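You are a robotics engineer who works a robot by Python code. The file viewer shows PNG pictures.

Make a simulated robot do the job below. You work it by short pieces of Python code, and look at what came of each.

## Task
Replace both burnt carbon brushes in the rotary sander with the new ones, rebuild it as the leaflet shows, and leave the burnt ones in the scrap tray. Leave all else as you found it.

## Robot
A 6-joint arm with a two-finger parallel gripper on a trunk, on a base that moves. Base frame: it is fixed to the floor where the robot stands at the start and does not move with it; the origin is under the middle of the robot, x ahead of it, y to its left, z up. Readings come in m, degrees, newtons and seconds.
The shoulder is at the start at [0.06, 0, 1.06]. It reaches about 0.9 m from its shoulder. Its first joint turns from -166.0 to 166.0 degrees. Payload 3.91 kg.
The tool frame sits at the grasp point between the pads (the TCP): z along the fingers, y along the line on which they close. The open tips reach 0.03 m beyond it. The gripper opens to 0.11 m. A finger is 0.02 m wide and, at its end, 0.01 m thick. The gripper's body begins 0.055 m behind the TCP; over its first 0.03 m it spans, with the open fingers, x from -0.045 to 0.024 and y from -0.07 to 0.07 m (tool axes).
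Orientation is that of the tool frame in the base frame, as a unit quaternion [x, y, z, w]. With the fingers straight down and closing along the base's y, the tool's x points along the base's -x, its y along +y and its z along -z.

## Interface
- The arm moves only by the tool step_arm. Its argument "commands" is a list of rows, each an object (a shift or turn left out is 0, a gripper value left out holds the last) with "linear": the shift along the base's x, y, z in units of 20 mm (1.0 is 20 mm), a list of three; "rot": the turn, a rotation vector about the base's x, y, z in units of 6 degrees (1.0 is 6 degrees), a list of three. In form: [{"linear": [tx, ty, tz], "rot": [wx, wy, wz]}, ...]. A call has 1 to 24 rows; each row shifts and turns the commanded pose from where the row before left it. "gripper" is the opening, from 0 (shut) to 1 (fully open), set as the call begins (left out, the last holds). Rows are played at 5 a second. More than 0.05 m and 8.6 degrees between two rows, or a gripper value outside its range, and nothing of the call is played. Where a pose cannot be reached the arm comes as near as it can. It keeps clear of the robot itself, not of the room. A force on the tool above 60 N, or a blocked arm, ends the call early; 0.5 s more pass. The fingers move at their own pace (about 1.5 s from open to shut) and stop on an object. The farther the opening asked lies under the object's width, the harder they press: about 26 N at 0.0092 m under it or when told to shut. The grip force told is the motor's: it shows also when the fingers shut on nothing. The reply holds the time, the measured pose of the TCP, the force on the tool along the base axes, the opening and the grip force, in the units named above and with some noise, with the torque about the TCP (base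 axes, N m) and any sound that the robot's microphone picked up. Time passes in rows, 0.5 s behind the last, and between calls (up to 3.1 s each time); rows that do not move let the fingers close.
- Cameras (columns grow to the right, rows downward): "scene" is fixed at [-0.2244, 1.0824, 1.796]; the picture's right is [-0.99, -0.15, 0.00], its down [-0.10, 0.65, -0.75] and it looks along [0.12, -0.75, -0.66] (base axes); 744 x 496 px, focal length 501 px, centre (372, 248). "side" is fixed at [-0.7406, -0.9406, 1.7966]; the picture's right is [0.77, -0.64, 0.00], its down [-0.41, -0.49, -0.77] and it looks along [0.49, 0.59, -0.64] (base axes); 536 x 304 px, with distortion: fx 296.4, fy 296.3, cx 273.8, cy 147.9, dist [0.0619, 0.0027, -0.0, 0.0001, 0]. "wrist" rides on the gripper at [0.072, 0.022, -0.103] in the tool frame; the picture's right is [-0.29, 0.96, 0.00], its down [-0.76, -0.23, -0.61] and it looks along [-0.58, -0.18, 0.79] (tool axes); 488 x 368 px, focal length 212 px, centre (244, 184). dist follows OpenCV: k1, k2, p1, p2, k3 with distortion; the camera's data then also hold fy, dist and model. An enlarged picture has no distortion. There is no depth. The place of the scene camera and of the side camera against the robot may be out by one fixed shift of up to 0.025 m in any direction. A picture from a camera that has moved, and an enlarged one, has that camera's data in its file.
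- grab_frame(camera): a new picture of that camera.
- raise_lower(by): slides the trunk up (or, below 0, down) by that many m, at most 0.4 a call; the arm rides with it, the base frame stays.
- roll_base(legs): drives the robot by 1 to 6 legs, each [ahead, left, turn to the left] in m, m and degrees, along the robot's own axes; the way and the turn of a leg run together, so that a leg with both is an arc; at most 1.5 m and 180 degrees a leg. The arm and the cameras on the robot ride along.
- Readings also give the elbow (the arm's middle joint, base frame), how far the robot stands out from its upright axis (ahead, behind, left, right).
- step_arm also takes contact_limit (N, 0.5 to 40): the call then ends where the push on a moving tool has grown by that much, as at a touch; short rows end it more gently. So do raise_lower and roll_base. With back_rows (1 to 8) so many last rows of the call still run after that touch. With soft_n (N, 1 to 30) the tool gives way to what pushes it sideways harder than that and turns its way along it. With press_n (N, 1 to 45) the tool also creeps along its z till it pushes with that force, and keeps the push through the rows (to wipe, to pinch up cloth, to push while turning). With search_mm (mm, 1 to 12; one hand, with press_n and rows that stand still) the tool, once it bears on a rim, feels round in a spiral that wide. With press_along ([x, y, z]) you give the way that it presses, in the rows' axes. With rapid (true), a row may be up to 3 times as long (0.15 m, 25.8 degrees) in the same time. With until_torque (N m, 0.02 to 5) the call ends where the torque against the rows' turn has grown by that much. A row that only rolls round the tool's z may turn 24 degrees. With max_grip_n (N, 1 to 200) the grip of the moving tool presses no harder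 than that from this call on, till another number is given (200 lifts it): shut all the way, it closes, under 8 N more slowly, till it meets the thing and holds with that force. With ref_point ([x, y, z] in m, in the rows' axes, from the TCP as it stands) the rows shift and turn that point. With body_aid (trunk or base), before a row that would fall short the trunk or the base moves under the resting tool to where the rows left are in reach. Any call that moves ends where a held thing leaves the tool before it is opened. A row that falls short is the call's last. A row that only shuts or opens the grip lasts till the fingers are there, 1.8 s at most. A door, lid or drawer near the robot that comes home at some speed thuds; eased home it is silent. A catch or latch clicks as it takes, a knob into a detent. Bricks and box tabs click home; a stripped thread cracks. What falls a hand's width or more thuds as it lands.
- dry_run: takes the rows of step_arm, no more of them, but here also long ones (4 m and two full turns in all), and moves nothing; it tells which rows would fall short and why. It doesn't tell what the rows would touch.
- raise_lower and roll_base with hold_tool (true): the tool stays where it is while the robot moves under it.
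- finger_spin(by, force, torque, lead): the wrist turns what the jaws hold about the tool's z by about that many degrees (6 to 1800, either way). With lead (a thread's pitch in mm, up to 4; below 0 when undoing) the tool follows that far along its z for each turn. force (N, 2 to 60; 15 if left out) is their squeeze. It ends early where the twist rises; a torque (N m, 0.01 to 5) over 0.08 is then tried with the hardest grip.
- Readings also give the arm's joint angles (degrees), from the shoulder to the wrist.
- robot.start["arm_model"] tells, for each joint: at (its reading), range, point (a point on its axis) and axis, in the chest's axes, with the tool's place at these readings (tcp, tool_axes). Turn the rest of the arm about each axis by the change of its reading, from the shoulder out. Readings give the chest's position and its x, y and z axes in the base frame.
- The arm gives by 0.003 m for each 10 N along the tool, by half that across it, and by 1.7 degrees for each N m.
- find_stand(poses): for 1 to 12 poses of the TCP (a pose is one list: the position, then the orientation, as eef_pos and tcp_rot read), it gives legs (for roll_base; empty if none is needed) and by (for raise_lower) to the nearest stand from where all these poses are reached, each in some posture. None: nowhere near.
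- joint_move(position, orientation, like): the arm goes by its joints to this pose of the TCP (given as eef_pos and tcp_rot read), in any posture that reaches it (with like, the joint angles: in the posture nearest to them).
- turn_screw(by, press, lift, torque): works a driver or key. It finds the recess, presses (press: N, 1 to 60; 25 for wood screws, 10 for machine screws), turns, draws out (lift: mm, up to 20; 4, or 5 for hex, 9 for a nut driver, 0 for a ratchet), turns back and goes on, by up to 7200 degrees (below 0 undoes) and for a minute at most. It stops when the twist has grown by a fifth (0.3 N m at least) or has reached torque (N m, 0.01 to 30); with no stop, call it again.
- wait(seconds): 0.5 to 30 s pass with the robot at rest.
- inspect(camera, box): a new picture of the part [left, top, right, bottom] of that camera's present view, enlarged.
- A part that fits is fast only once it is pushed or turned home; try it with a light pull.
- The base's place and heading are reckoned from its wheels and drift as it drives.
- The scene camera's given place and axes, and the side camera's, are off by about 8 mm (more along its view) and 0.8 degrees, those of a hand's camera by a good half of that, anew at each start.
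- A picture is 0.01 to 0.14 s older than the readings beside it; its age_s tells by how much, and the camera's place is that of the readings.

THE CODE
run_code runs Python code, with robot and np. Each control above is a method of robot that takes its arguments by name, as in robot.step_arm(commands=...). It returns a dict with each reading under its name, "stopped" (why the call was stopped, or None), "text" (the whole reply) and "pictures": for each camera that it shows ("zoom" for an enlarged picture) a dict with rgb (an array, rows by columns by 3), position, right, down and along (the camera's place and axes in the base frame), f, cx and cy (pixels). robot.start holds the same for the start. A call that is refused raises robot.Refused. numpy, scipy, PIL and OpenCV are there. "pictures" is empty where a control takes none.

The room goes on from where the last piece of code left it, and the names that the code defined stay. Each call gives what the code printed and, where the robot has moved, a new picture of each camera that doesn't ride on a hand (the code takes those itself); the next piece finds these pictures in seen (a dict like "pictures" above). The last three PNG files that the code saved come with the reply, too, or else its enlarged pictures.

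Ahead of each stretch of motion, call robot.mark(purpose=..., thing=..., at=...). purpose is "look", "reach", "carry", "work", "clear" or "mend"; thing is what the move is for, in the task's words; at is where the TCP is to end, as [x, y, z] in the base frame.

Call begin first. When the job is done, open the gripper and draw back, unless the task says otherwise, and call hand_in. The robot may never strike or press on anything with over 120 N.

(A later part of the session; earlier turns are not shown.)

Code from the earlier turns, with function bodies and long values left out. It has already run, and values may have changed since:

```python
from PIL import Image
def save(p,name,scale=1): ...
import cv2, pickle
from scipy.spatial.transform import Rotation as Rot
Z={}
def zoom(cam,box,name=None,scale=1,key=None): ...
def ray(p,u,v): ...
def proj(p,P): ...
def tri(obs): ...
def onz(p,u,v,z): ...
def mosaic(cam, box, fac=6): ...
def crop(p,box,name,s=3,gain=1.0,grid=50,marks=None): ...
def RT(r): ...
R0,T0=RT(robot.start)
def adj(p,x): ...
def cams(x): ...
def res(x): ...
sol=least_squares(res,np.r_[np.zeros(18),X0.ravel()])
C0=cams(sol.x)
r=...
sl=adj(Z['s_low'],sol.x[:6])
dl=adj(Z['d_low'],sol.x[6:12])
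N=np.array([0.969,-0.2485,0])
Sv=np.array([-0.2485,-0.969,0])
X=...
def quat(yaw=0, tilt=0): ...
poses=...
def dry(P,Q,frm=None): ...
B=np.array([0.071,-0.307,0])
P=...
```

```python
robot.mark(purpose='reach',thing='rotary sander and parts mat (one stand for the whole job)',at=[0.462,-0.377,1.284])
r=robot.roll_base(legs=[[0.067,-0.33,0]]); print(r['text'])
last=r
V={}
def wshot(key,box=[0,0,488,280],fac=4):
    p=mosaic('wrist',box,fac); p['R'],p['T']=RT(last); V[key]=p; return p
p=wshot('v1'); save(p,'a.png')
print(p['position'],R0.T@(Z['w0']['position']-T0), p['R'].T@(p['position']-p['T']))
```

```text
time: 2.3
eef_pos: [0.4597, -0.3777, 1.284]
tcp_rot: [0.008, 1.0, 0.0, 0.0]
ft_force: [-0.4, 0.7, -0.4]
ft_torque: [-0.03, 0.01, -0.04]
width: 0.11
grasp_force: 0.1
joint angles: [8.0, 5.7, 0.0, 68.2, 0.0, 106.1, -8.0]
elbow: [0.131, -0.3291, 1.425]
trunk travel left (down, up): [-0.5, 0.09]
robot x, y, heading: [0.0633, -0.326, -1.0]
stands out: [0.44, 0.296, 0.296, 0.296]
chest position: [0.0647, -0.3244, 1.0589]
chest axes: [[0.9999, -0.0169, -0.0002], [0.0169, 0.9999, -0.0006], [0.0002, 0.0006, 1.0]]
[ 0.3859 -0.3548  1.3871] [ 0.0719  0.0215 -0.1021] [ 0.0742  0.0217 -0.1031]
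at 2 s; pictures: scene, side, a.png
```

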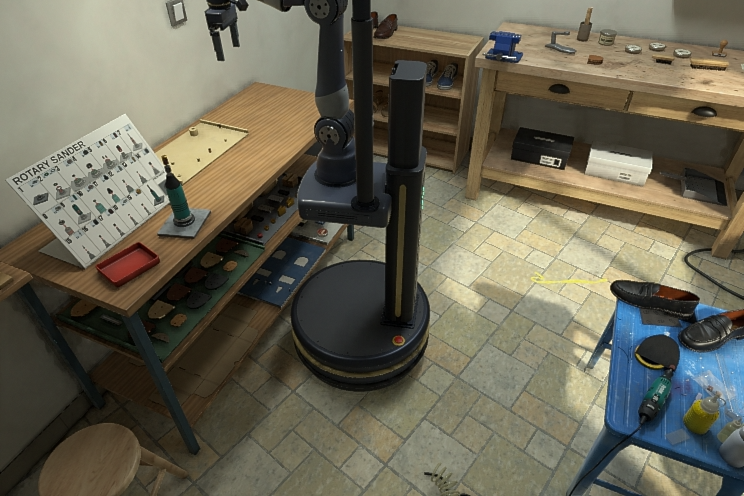

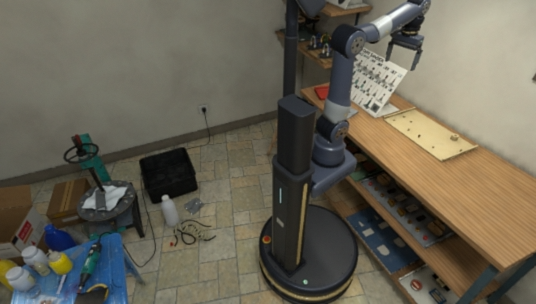

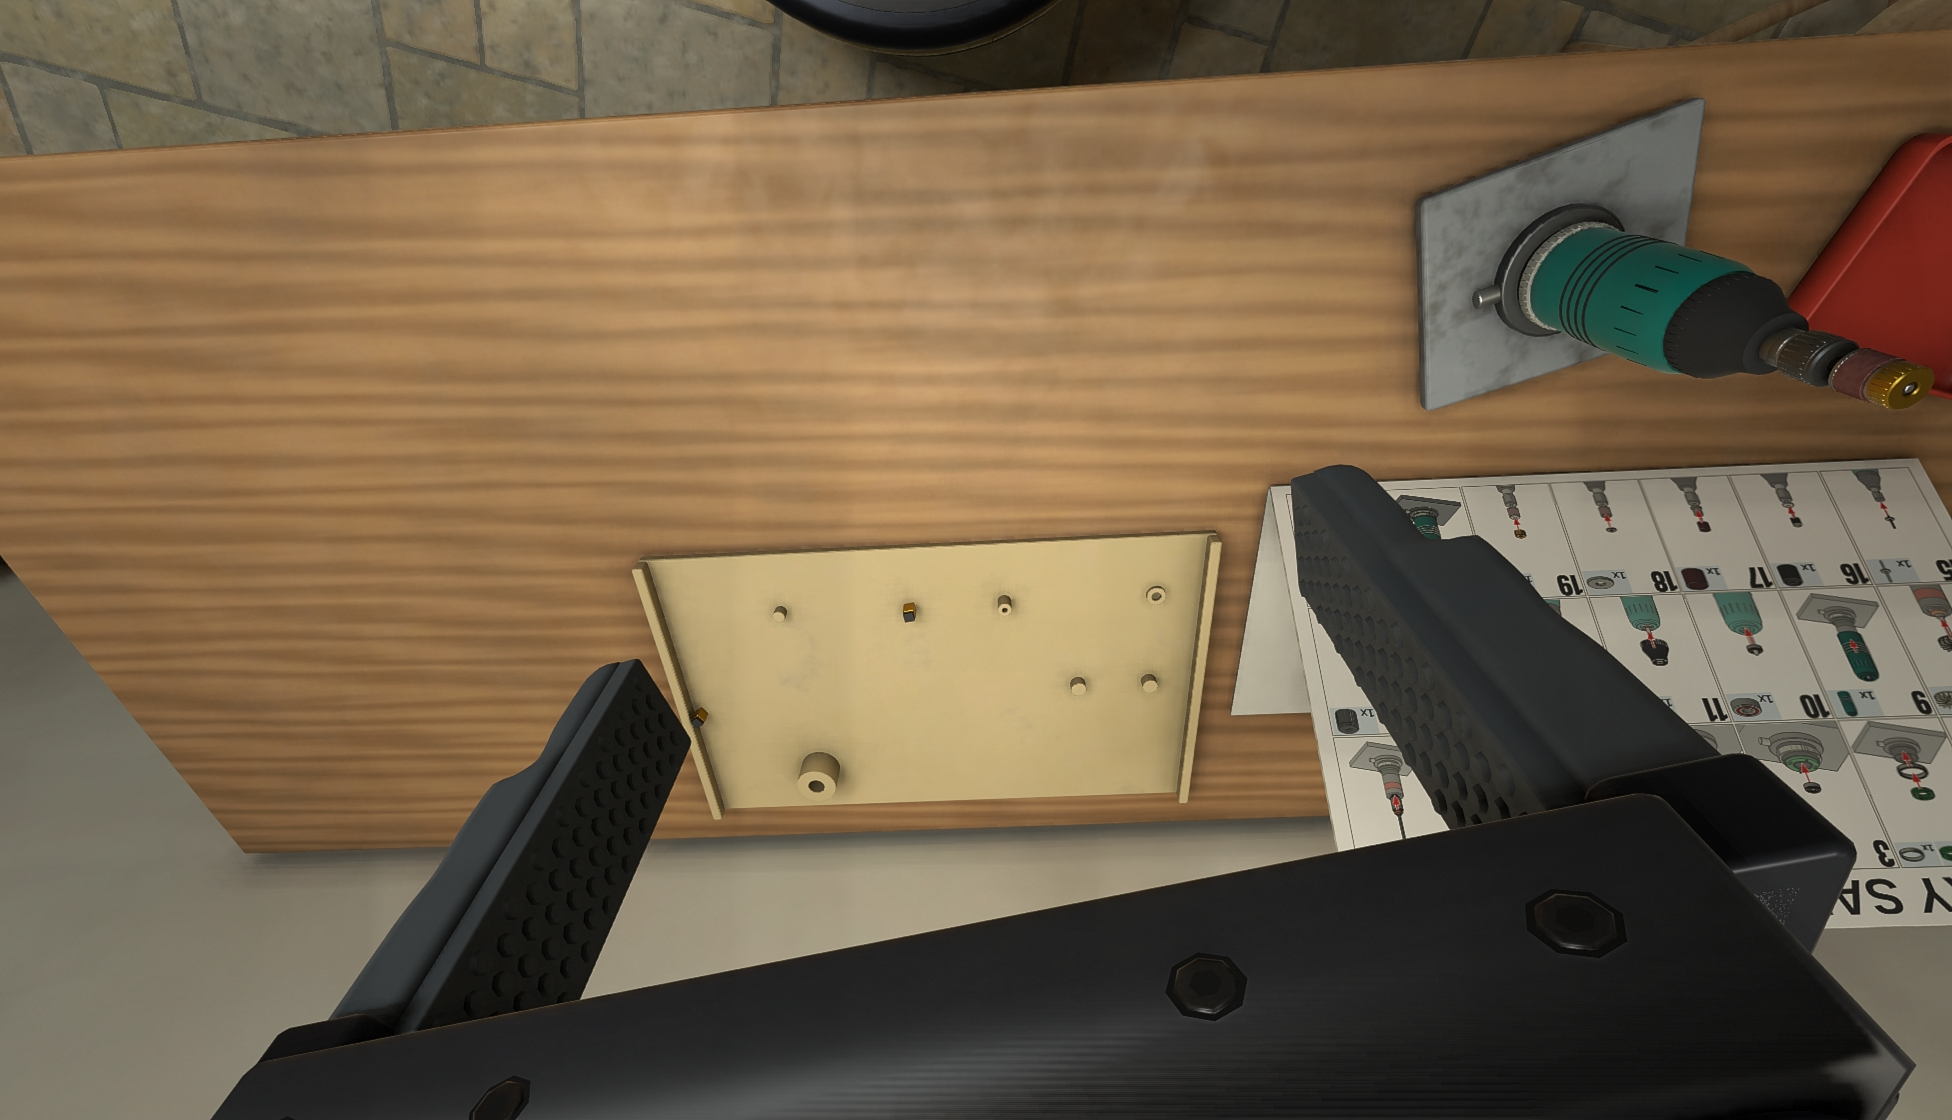

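```python
def camM(p):
    M=np.stack([p['right'],p['down'],p['along']],1); U,_,Vt=np.linalg.svd(M); return U@Vt
# nominal camera in tool frame
tc_nom=np.array([0.072,0.022,-0.103]); 
Rc_nom=R0.T@camM(Z['w0']); print(Rc_nom.T)
def toolpose():
    p=robot.grab_frame(camera='wrist')['pictures']['wrist']
    R=camM(p)@Rc_nom.T; return R,p['position']-R@tc_nom
LOG=[]
def brief(r):
    R,T=toolpose(); e=(Rot.from_matrix(R)*cmdQ.inv()).as_rotvec(degrees=True)
    extra=[l for l in r['text'].split('\n') if not any(l.startswith(k) for k in ('time','eef_pos','tcp_rot','ft_','width','grasp_force','joint angles','elbow','trunk travel','robot x','stands out','chest'))]
    print(f"t={r['time']} eef={r['eef_pos']} cam={T} cmd={cmdP} rotErr={np.round(e,2)} F={r['ft_force']} M={r['ft_torque']} w={r['width']} g={r['grasp_force']} stop={r['stopped']}",' | '.join(extra))
    LOG.append(dict(eef=np.array(r['eef_pos']),q=r['tcp_rot'],R=R,T=T,cmd=cmdP.copy(),cq=cmdQ,F=r['ft_force'],j=r['joint angles'],t=r['time']))
def rows_from(Ps,Qs):
    rows=[];P=cmdP;Q=cmdQ
    for p,q in zip(Ps,Qs):
        rows.append(dict(linear=[float(v) for v in (p-P)/0.02],rot=[float(v) for v in (q*Q.inv()).as_rotvec(degrees=True)/6])); P,Q=p,q
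    return rows
def play(Ps,Qs,quiet=False,**kw):
    global cmdP,cmdQ,last
    rows=rows_from(Ps,Qs)
    for i in range(0,len(rows),24):
        r=robot.step_arm(commands=rows[i:i+24],**kw); last=r
        k=min(i+24,len(rows))-1; cmdP,cmdQ=np.array(Ps[k]),Qs[k]
        if r['stopped']: break
    if not quiet or r['stopped']: brief(r)
    return r
def line(P,Q=None,v=0.18,w=35,n=None,hold=0,**kw):
    P=np.array(P,float); Q=Q if Q is not None else cmdQ
    d=np.linalg.norm(P-cmdP); rv=(Q*cmdQ.inv()).as_rotvec(); a=np.degrees(np.linalg.norm(rv))
    if n is None: n=max(1,int(np.ceil(max(d/v,a/w)*5*1.5)))
    t=np.arange(1,n+1)/n; s=3*t**2-2*t**3
    Ps=[cmdP+(P-cmdP)*x for x in s]+[P]*hold; Qs=[Rot.from_rotvec(rv*x)*cmdQ for x in s]+[Q]*hold
    return play(Ps,Qs,**kw)
R,T=toolpose(); cmdP,cmdQ=T,Rot.from_matrix(R); print(T,cmdQ.as_quat())
def wshot(key,box=[0,0,488,280],fac=4):
    p=mosaic('wrist',box,fac); V[key]=p; return p
robot.mark(purpose='reach',thing='sanding drum on its mandrel',at=[0.5685,-0.0606,1.068])
line([0.53,-0.17,1.19],quat(),gripper=0.6)
p=wshot('v2'); save(p,'a.png')
```

```text
[[-0.2907  0.9568 -0.0014]
 [-0.7605 -0.2319 -0.6065]
 [-0.5806 -0.1752  0.7951]]
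[ 0.4575 -0.3784  1.2842] [ 0.0088  1.     -0.0014 -0.0001]
t=5.2 eef=[0.5294, -0.17, 1.1899] cam=[ 0.5298 -0.1712  1.1887] cmd=[ 0.53 -0.17  1.19] rotErr=[ 0.01 -0.    0.06] F=[0.1, -0.3, 0.1] M=[0.0, 0.02, 0.02] w=0.0659 g=0.0 stop=None joints allow a turn about the tool's z of: [150.0, -190.0]
at 5 s; pictures: scene, side, a.png
```

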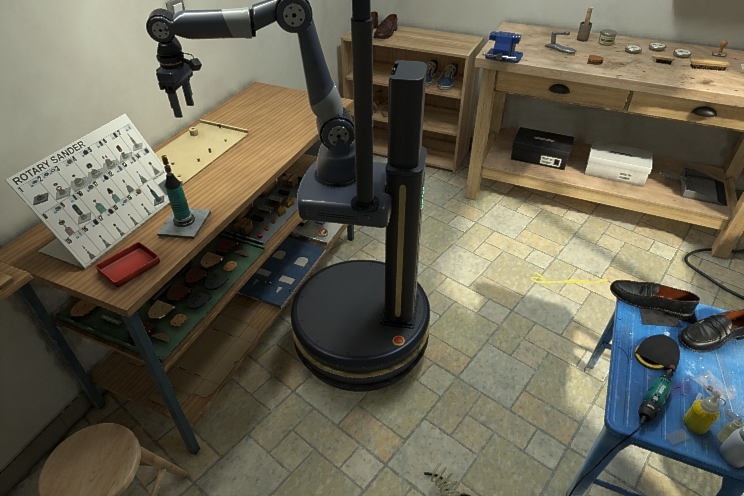

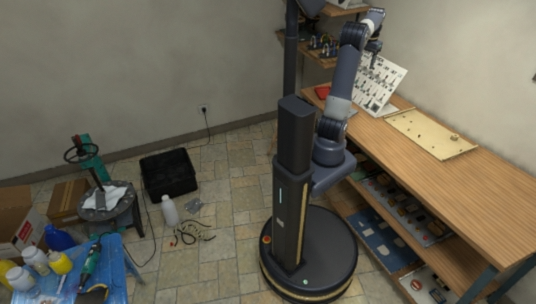

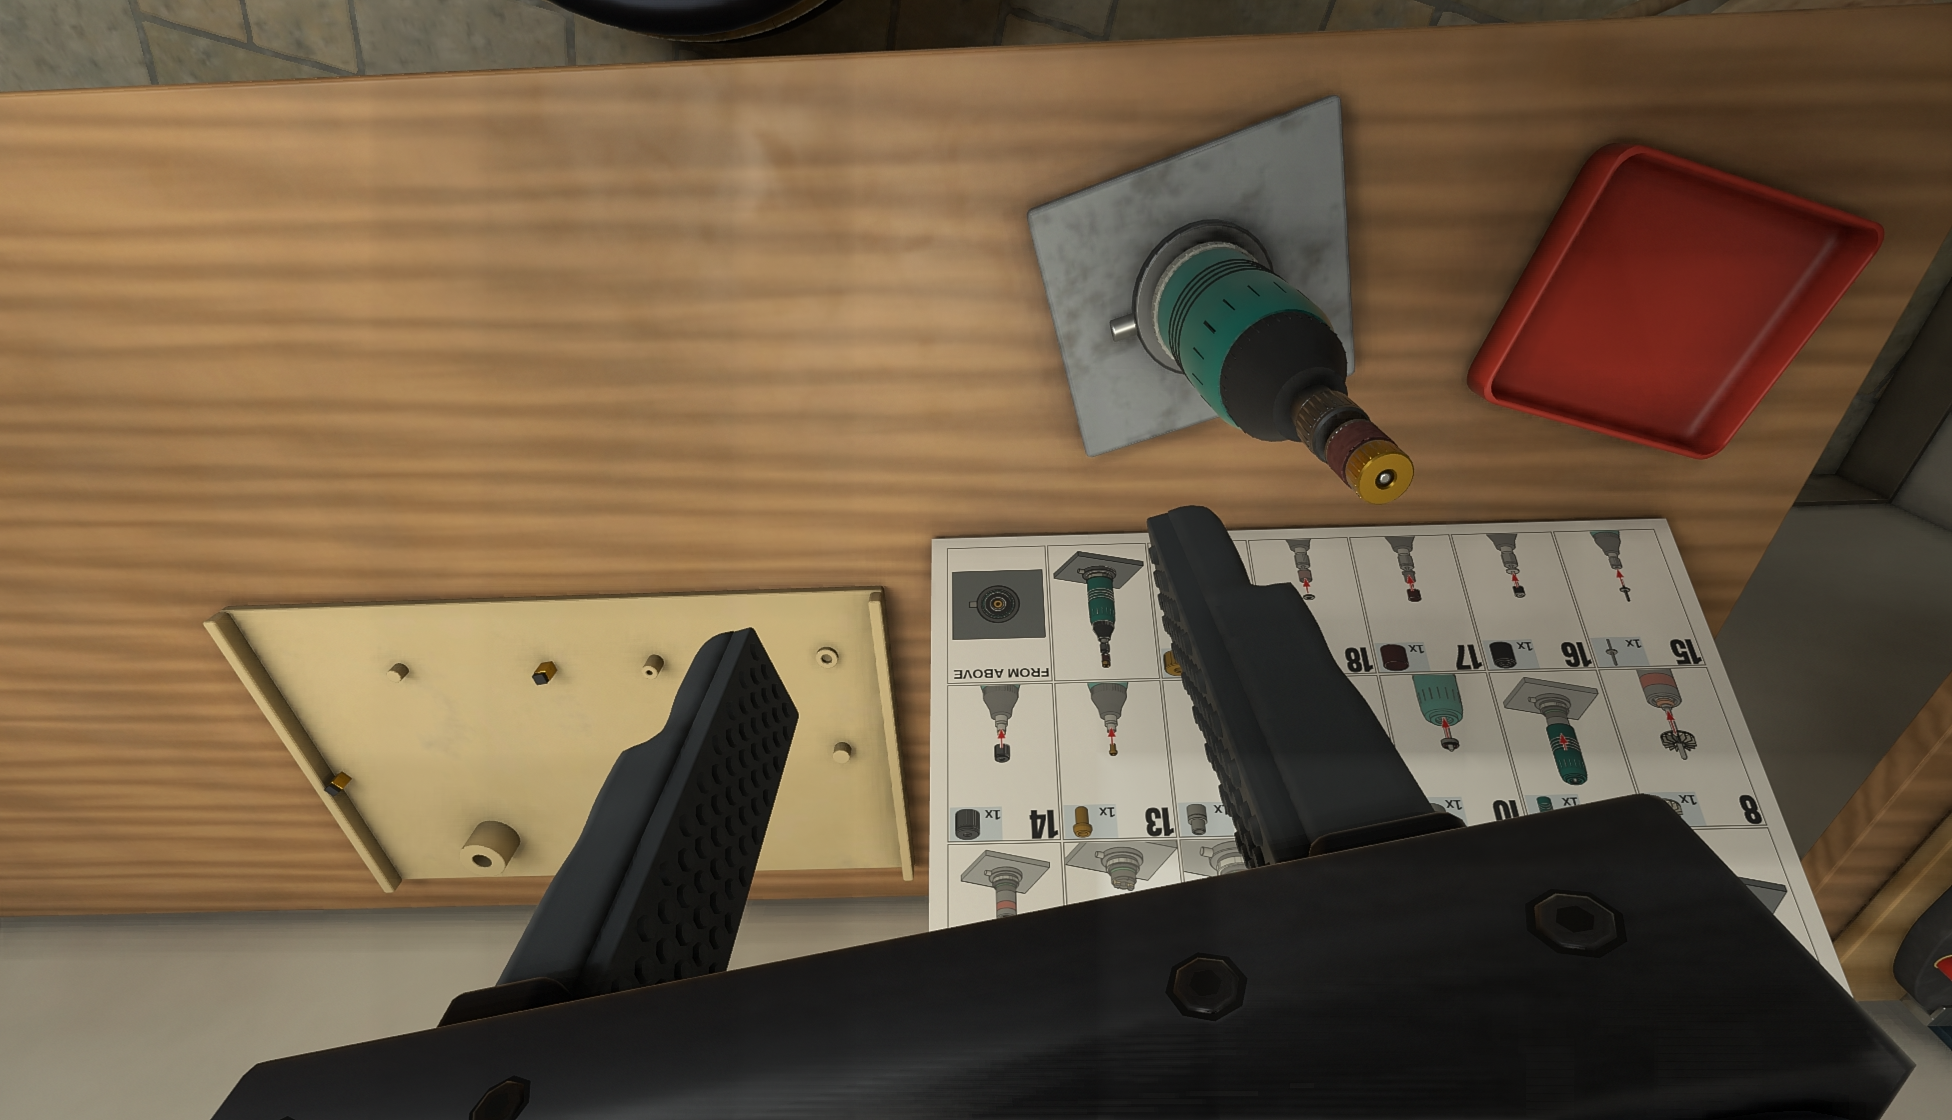

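```python
for i in range(3): print(toolpose()[1])
print(V['v2']['position'],V['v2']['f'],V['v2']['cx'],V['v2']['cy'])
V['v2']['cmd']=(cmdP.copy(),cmdQ); V['v1']['cmd']=(np.array([0.4575,-0.3784,1.2842]),Rot.from_quat([0.0088,1,-0.0014,-0.0001]))
print(tri([(V['v1'],1910,386),(V['v2'],1386,478.5)]))
V['s2']=mosaic('scene',[130,20,254,260]); V['s2']['cmd']=(cmdP.copy(),cmdQ)
def wshot(key,box=[0,0,488,280],fac=4):
    p=mosaic('wrist',box,fac); p['cmd']=(cmdP.copy(),cmdQ); V[key]=p; return p
line([0.5685,-0.0606,1.125],quat(),gripper=0.36)
p=wshot('v3'); save(p,'a.png')
V['s3']=mosaic('scene',[110,60,234,260]); V['s3']['cmd']=(cmdP.copy(),cmdQ); save(V['s3'],'b.png')
```

```text
[ 0.5298 -0.1712  1.1887]
[ 0.5298 -0.1712  1.1887]
[ 0.5298 -0.1712  1.1887]
[ 0.4578 -0.1493  1.2917] 848.8 976.0 736.0
(array([ 0.5647, -0.071 ,  1.0777]), [0.3, 0.3])
t=6.8 eef=[0.5695, -0.0595, 1.1254] cam=[ 0.5672 -0.06    1.126 ] cmd=[ 0.5685 -0.0606  1.125 ] rotErr=[-0.12  0.02  0.05] F=[0.8, 1.4, 0.0] M=[-0.01, -0.01, 0.0] w=0.0401 g=0.1 stop=None joints allow a turn about the tool's z of: [140.0, -200.0]
at 7 s; pictures: scene, side, a.png, b.png
```

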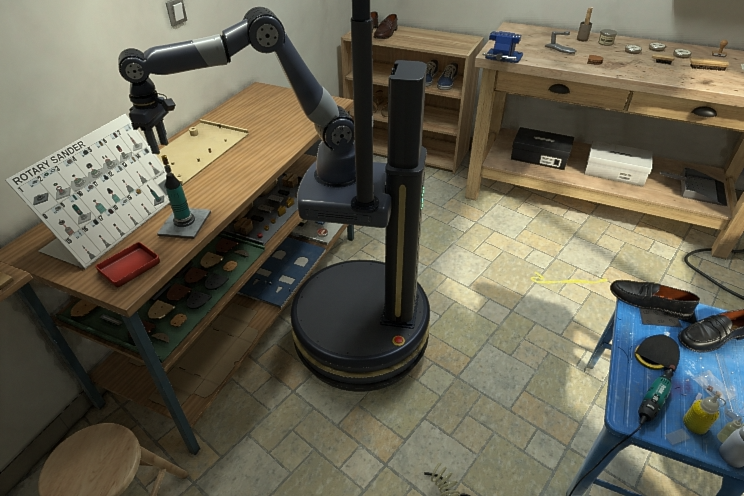

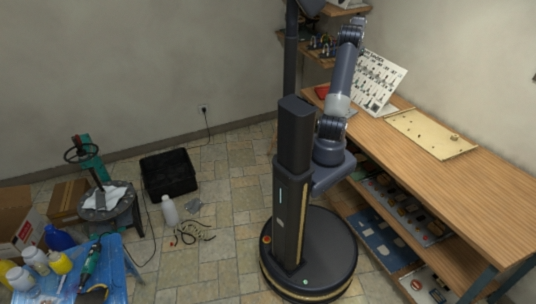

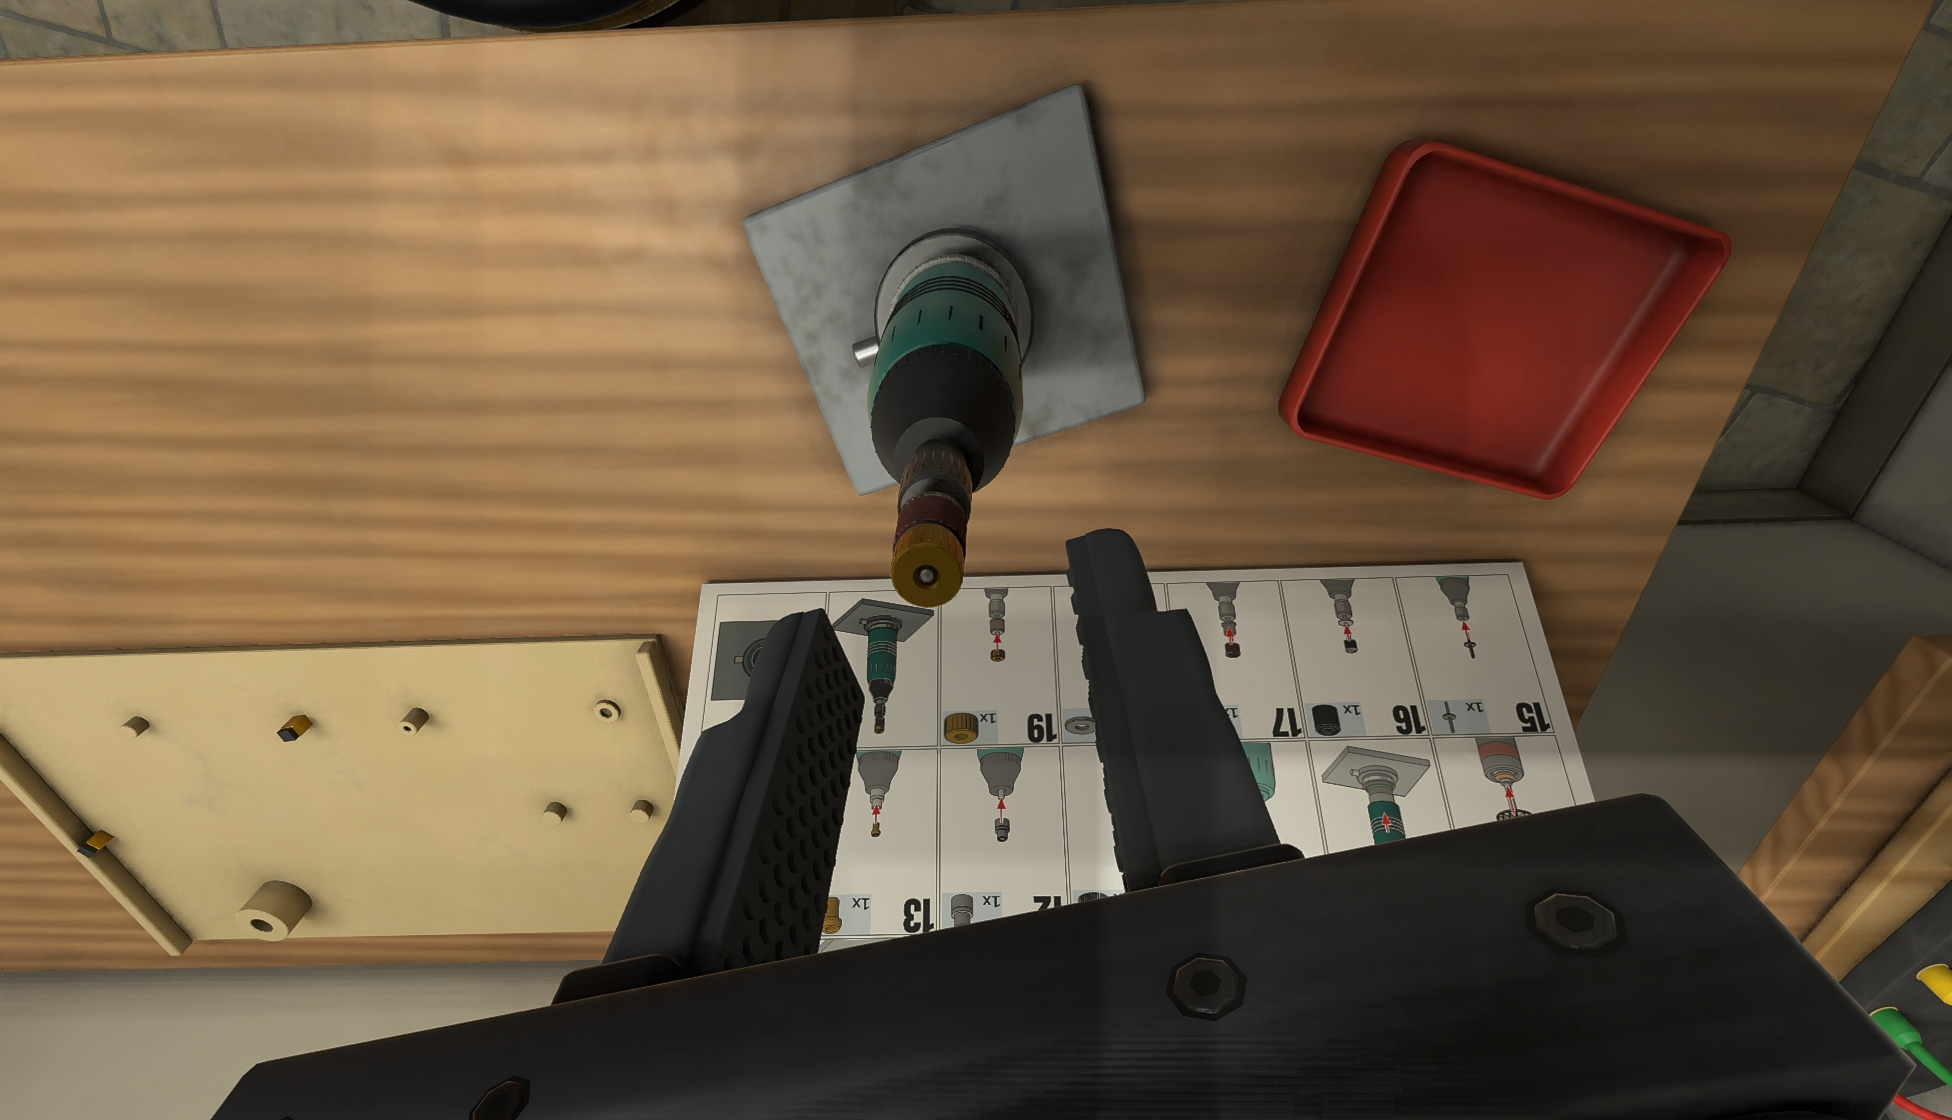

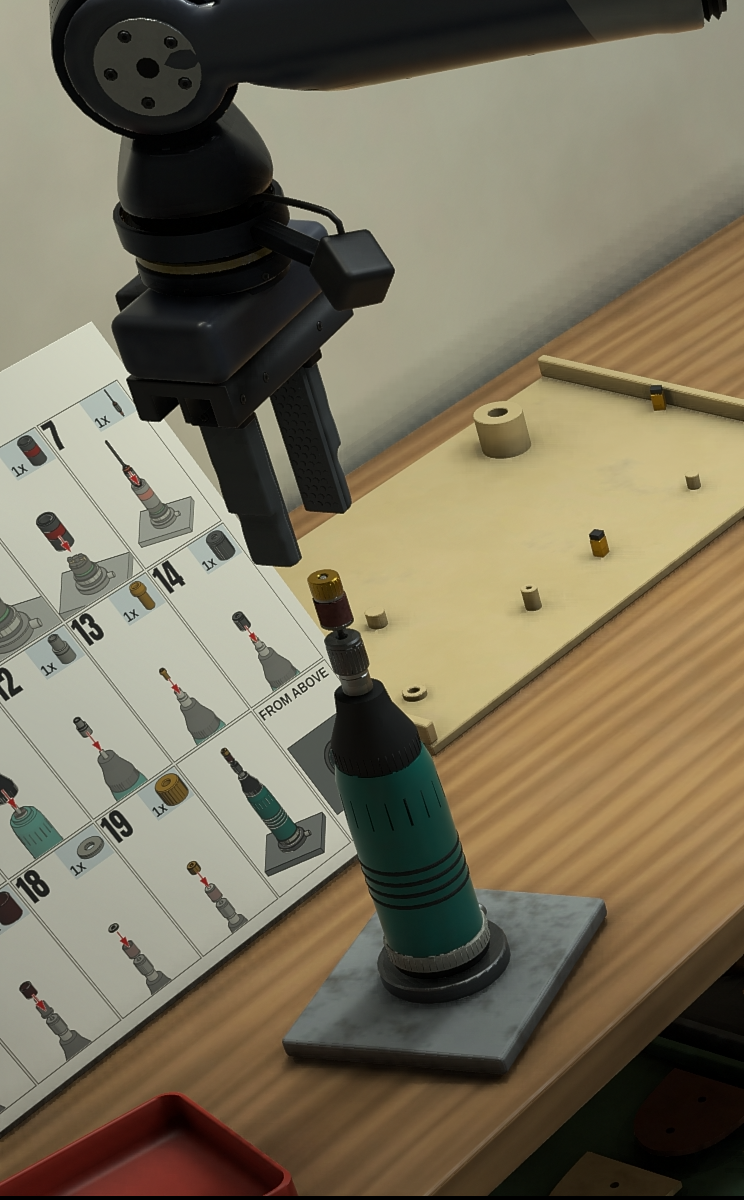

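```python
V['w0']=Z['w0']; V['w0']['cmd']=(T0,Rot.from_matrix(R0))
def sheet(items,name,s=8,half=30,gain=2.0,cols=4):
    ims=[]
    for p,u,v in items:
        im=crop(p,[u-half,v-half,u+half,v+half],None,s,gain,grid=10); ims.append(im)
    h=max(i.shape[0] for i in ims); w=max(i.shape[1] for i in ims)
    rows=int(np.ceil(len(ims)/cols)); out=np.zeros((rows*(h+4),cols*(w+4),3),np.uint8)
    for k,i in enumerate(ims): out[(k//cols)*(h+4):(k//cols)*(h+4)+i.shape[0],(k%cols)*(w+4):(k%cols)*(w+4)+i.shape[1]]=i
    Image.fromarray(out).save(name)
sheet([(V['v1'],639,660),(V['v1'],690,741),(V['v1'],1291,480),(V['v1'],1299,592),(V['v2'],751,628),(V['v2'],798,715),(V['v2'],1148,519),(V['v2'],1155,620),(V['v3'],822,609),(V['v3'],863,697),(V['v3'],1067,541),(V['v3'],1078,640)],'a.png',s=6)
z=zoom('wrist',[190,120,300,200],key='v3z'); crop(z,[0,0,488,368],'b.png',3,2.0)
sift=cv2.SIFT_create(6000,contrastThreshold=0.02)
def gray(p): return cv2.cvtColor(p['rgb'],cv2.COLOR_RGB2GRAY)
def feats(p):
    if 'kp' not in p:
        k,d=sift.detectAndCompute(gray(p),None); p['kp']=np.array([q.pt for q in k])+0.5-0.25; p['des']=d
    return p['kp'],p['des']
def match(a,b,ratio=0.75):
    ka,da=feats(a);kb,db=feats(b)
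    m=cv2.BFMatcher().knnMatch(da,db,k=2)
    return np.array([(x.queryIdx,x.trainIdx) for x,y in m if x.distance<ratio*y.distance])
for a,b in [('v1','v2'),('v2','v3'),('v1','v3'),('w0','v2'),('w0','v3'),('w0','v1')]:
    m=match(V[a],V[b]); print(a,b,len(V[a]['kp']),len(m))
```

```text
v1 v2 2163 302
v2 v3 1960 323
v1 v3 2163 211
w0 v2 1417 228
w0 v3 1417 216
w0 v1 1417 153
at 7 s; pictures: a.png, b.png
```

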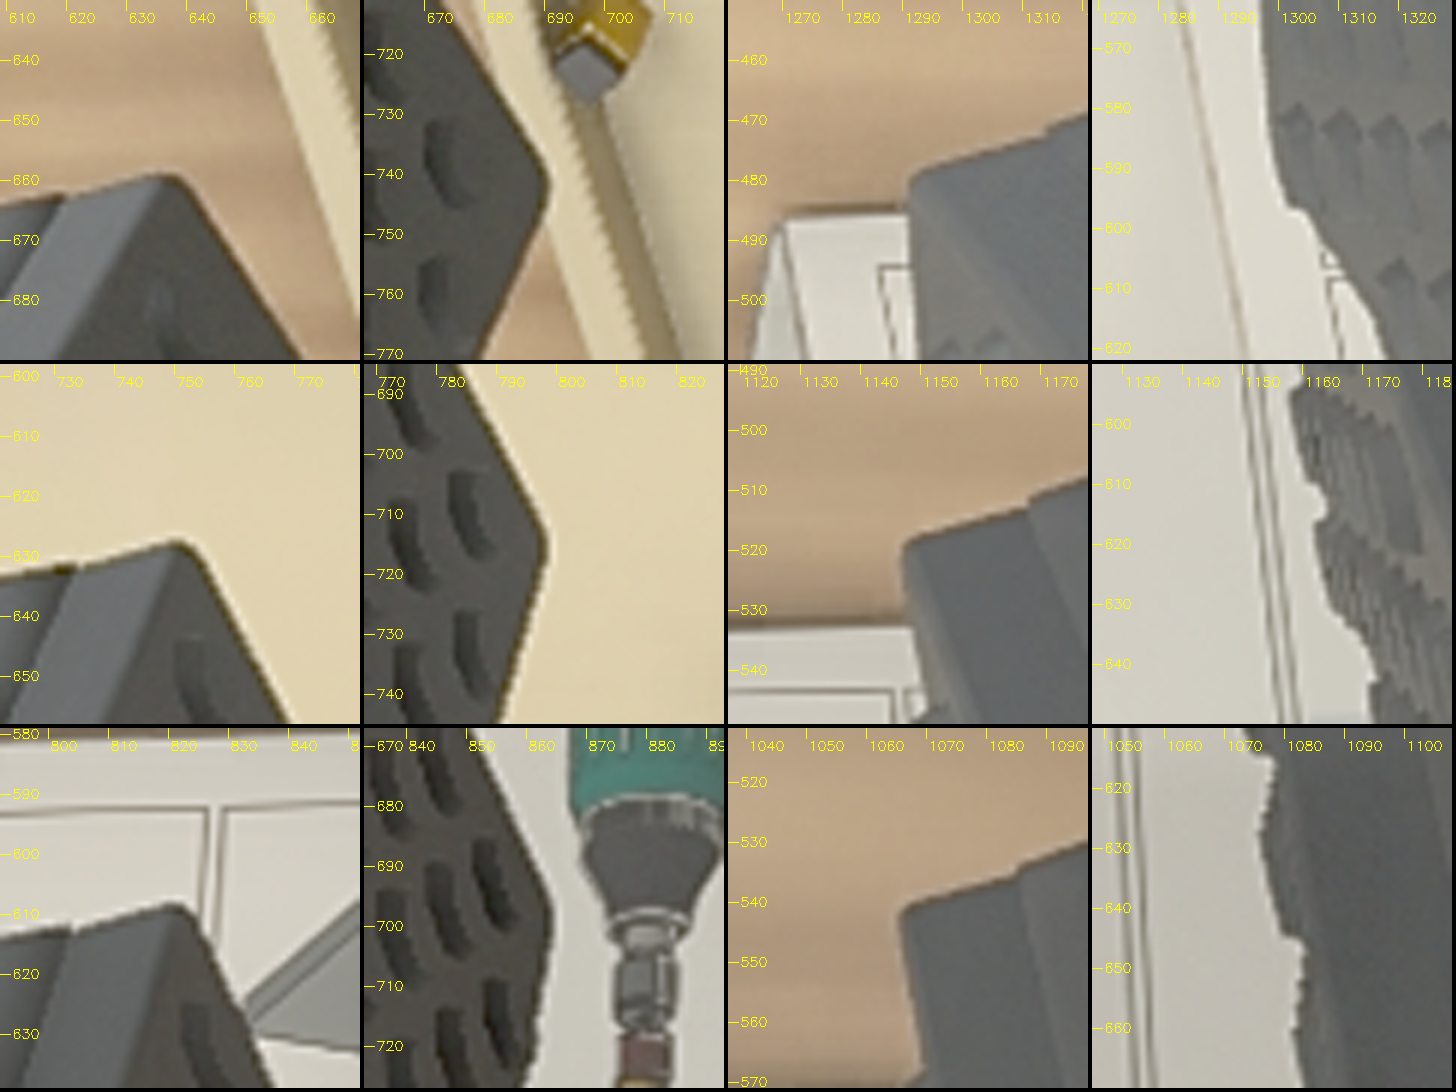

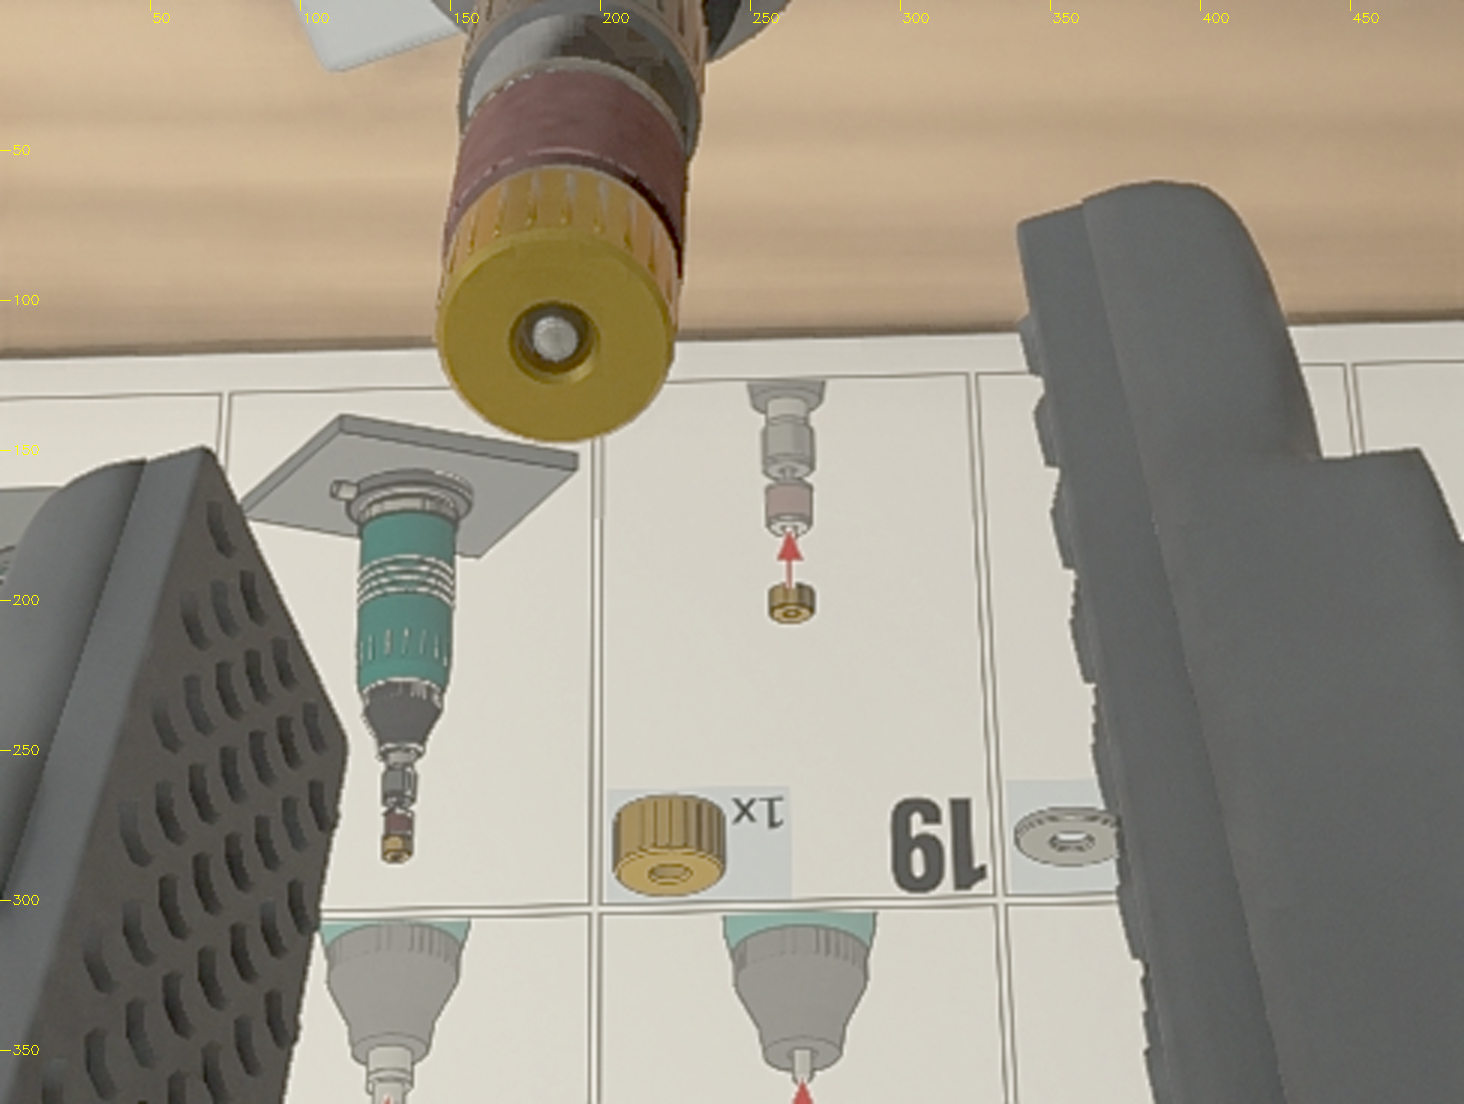

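```python
sheet([(V['s3'],325,510),(V['s3'],275,555),(V['s3'],324,580),(V['s3'],414,690),(V['s3'],529,592),(V['s3'],498,415),(V['s3'],597,540),(V['s3'],657,395),(V['s3'],603,905),(V['s3'],504,1062),(V['s3'],288,1045),(V['s3'],692,480)],'a.png',s=6)
sheet([(V['v3'],606,712),(V['v3'],410,724),(V['v3'],261,915),(V['v3'],290,730),(V['v3'],92,845),(V['v3'],130,728),(V['v2'],826,658),(V['v2'],651,670),(V['v2'],482,855),(V['v2'],542,676),(V['v2'],336,785),(V['v2'],395,674)],'b.png',s=6,gain=1.2)
sheet([(V['v1'],1155,595),(V['v1'],1004,608),(V['v1'],817,782),(V['v1'],909,613),(V['v1'],699,718),(V['v1'],779,615),(V['v1'],1908,387),(V['v2'],1385,478),(V['v3'],927,576),(V['w0'],810,461)],'c.png',s=6,gain=1.2)
```

```text
at 7 s; pictures: a.png, b.png, c.png
```

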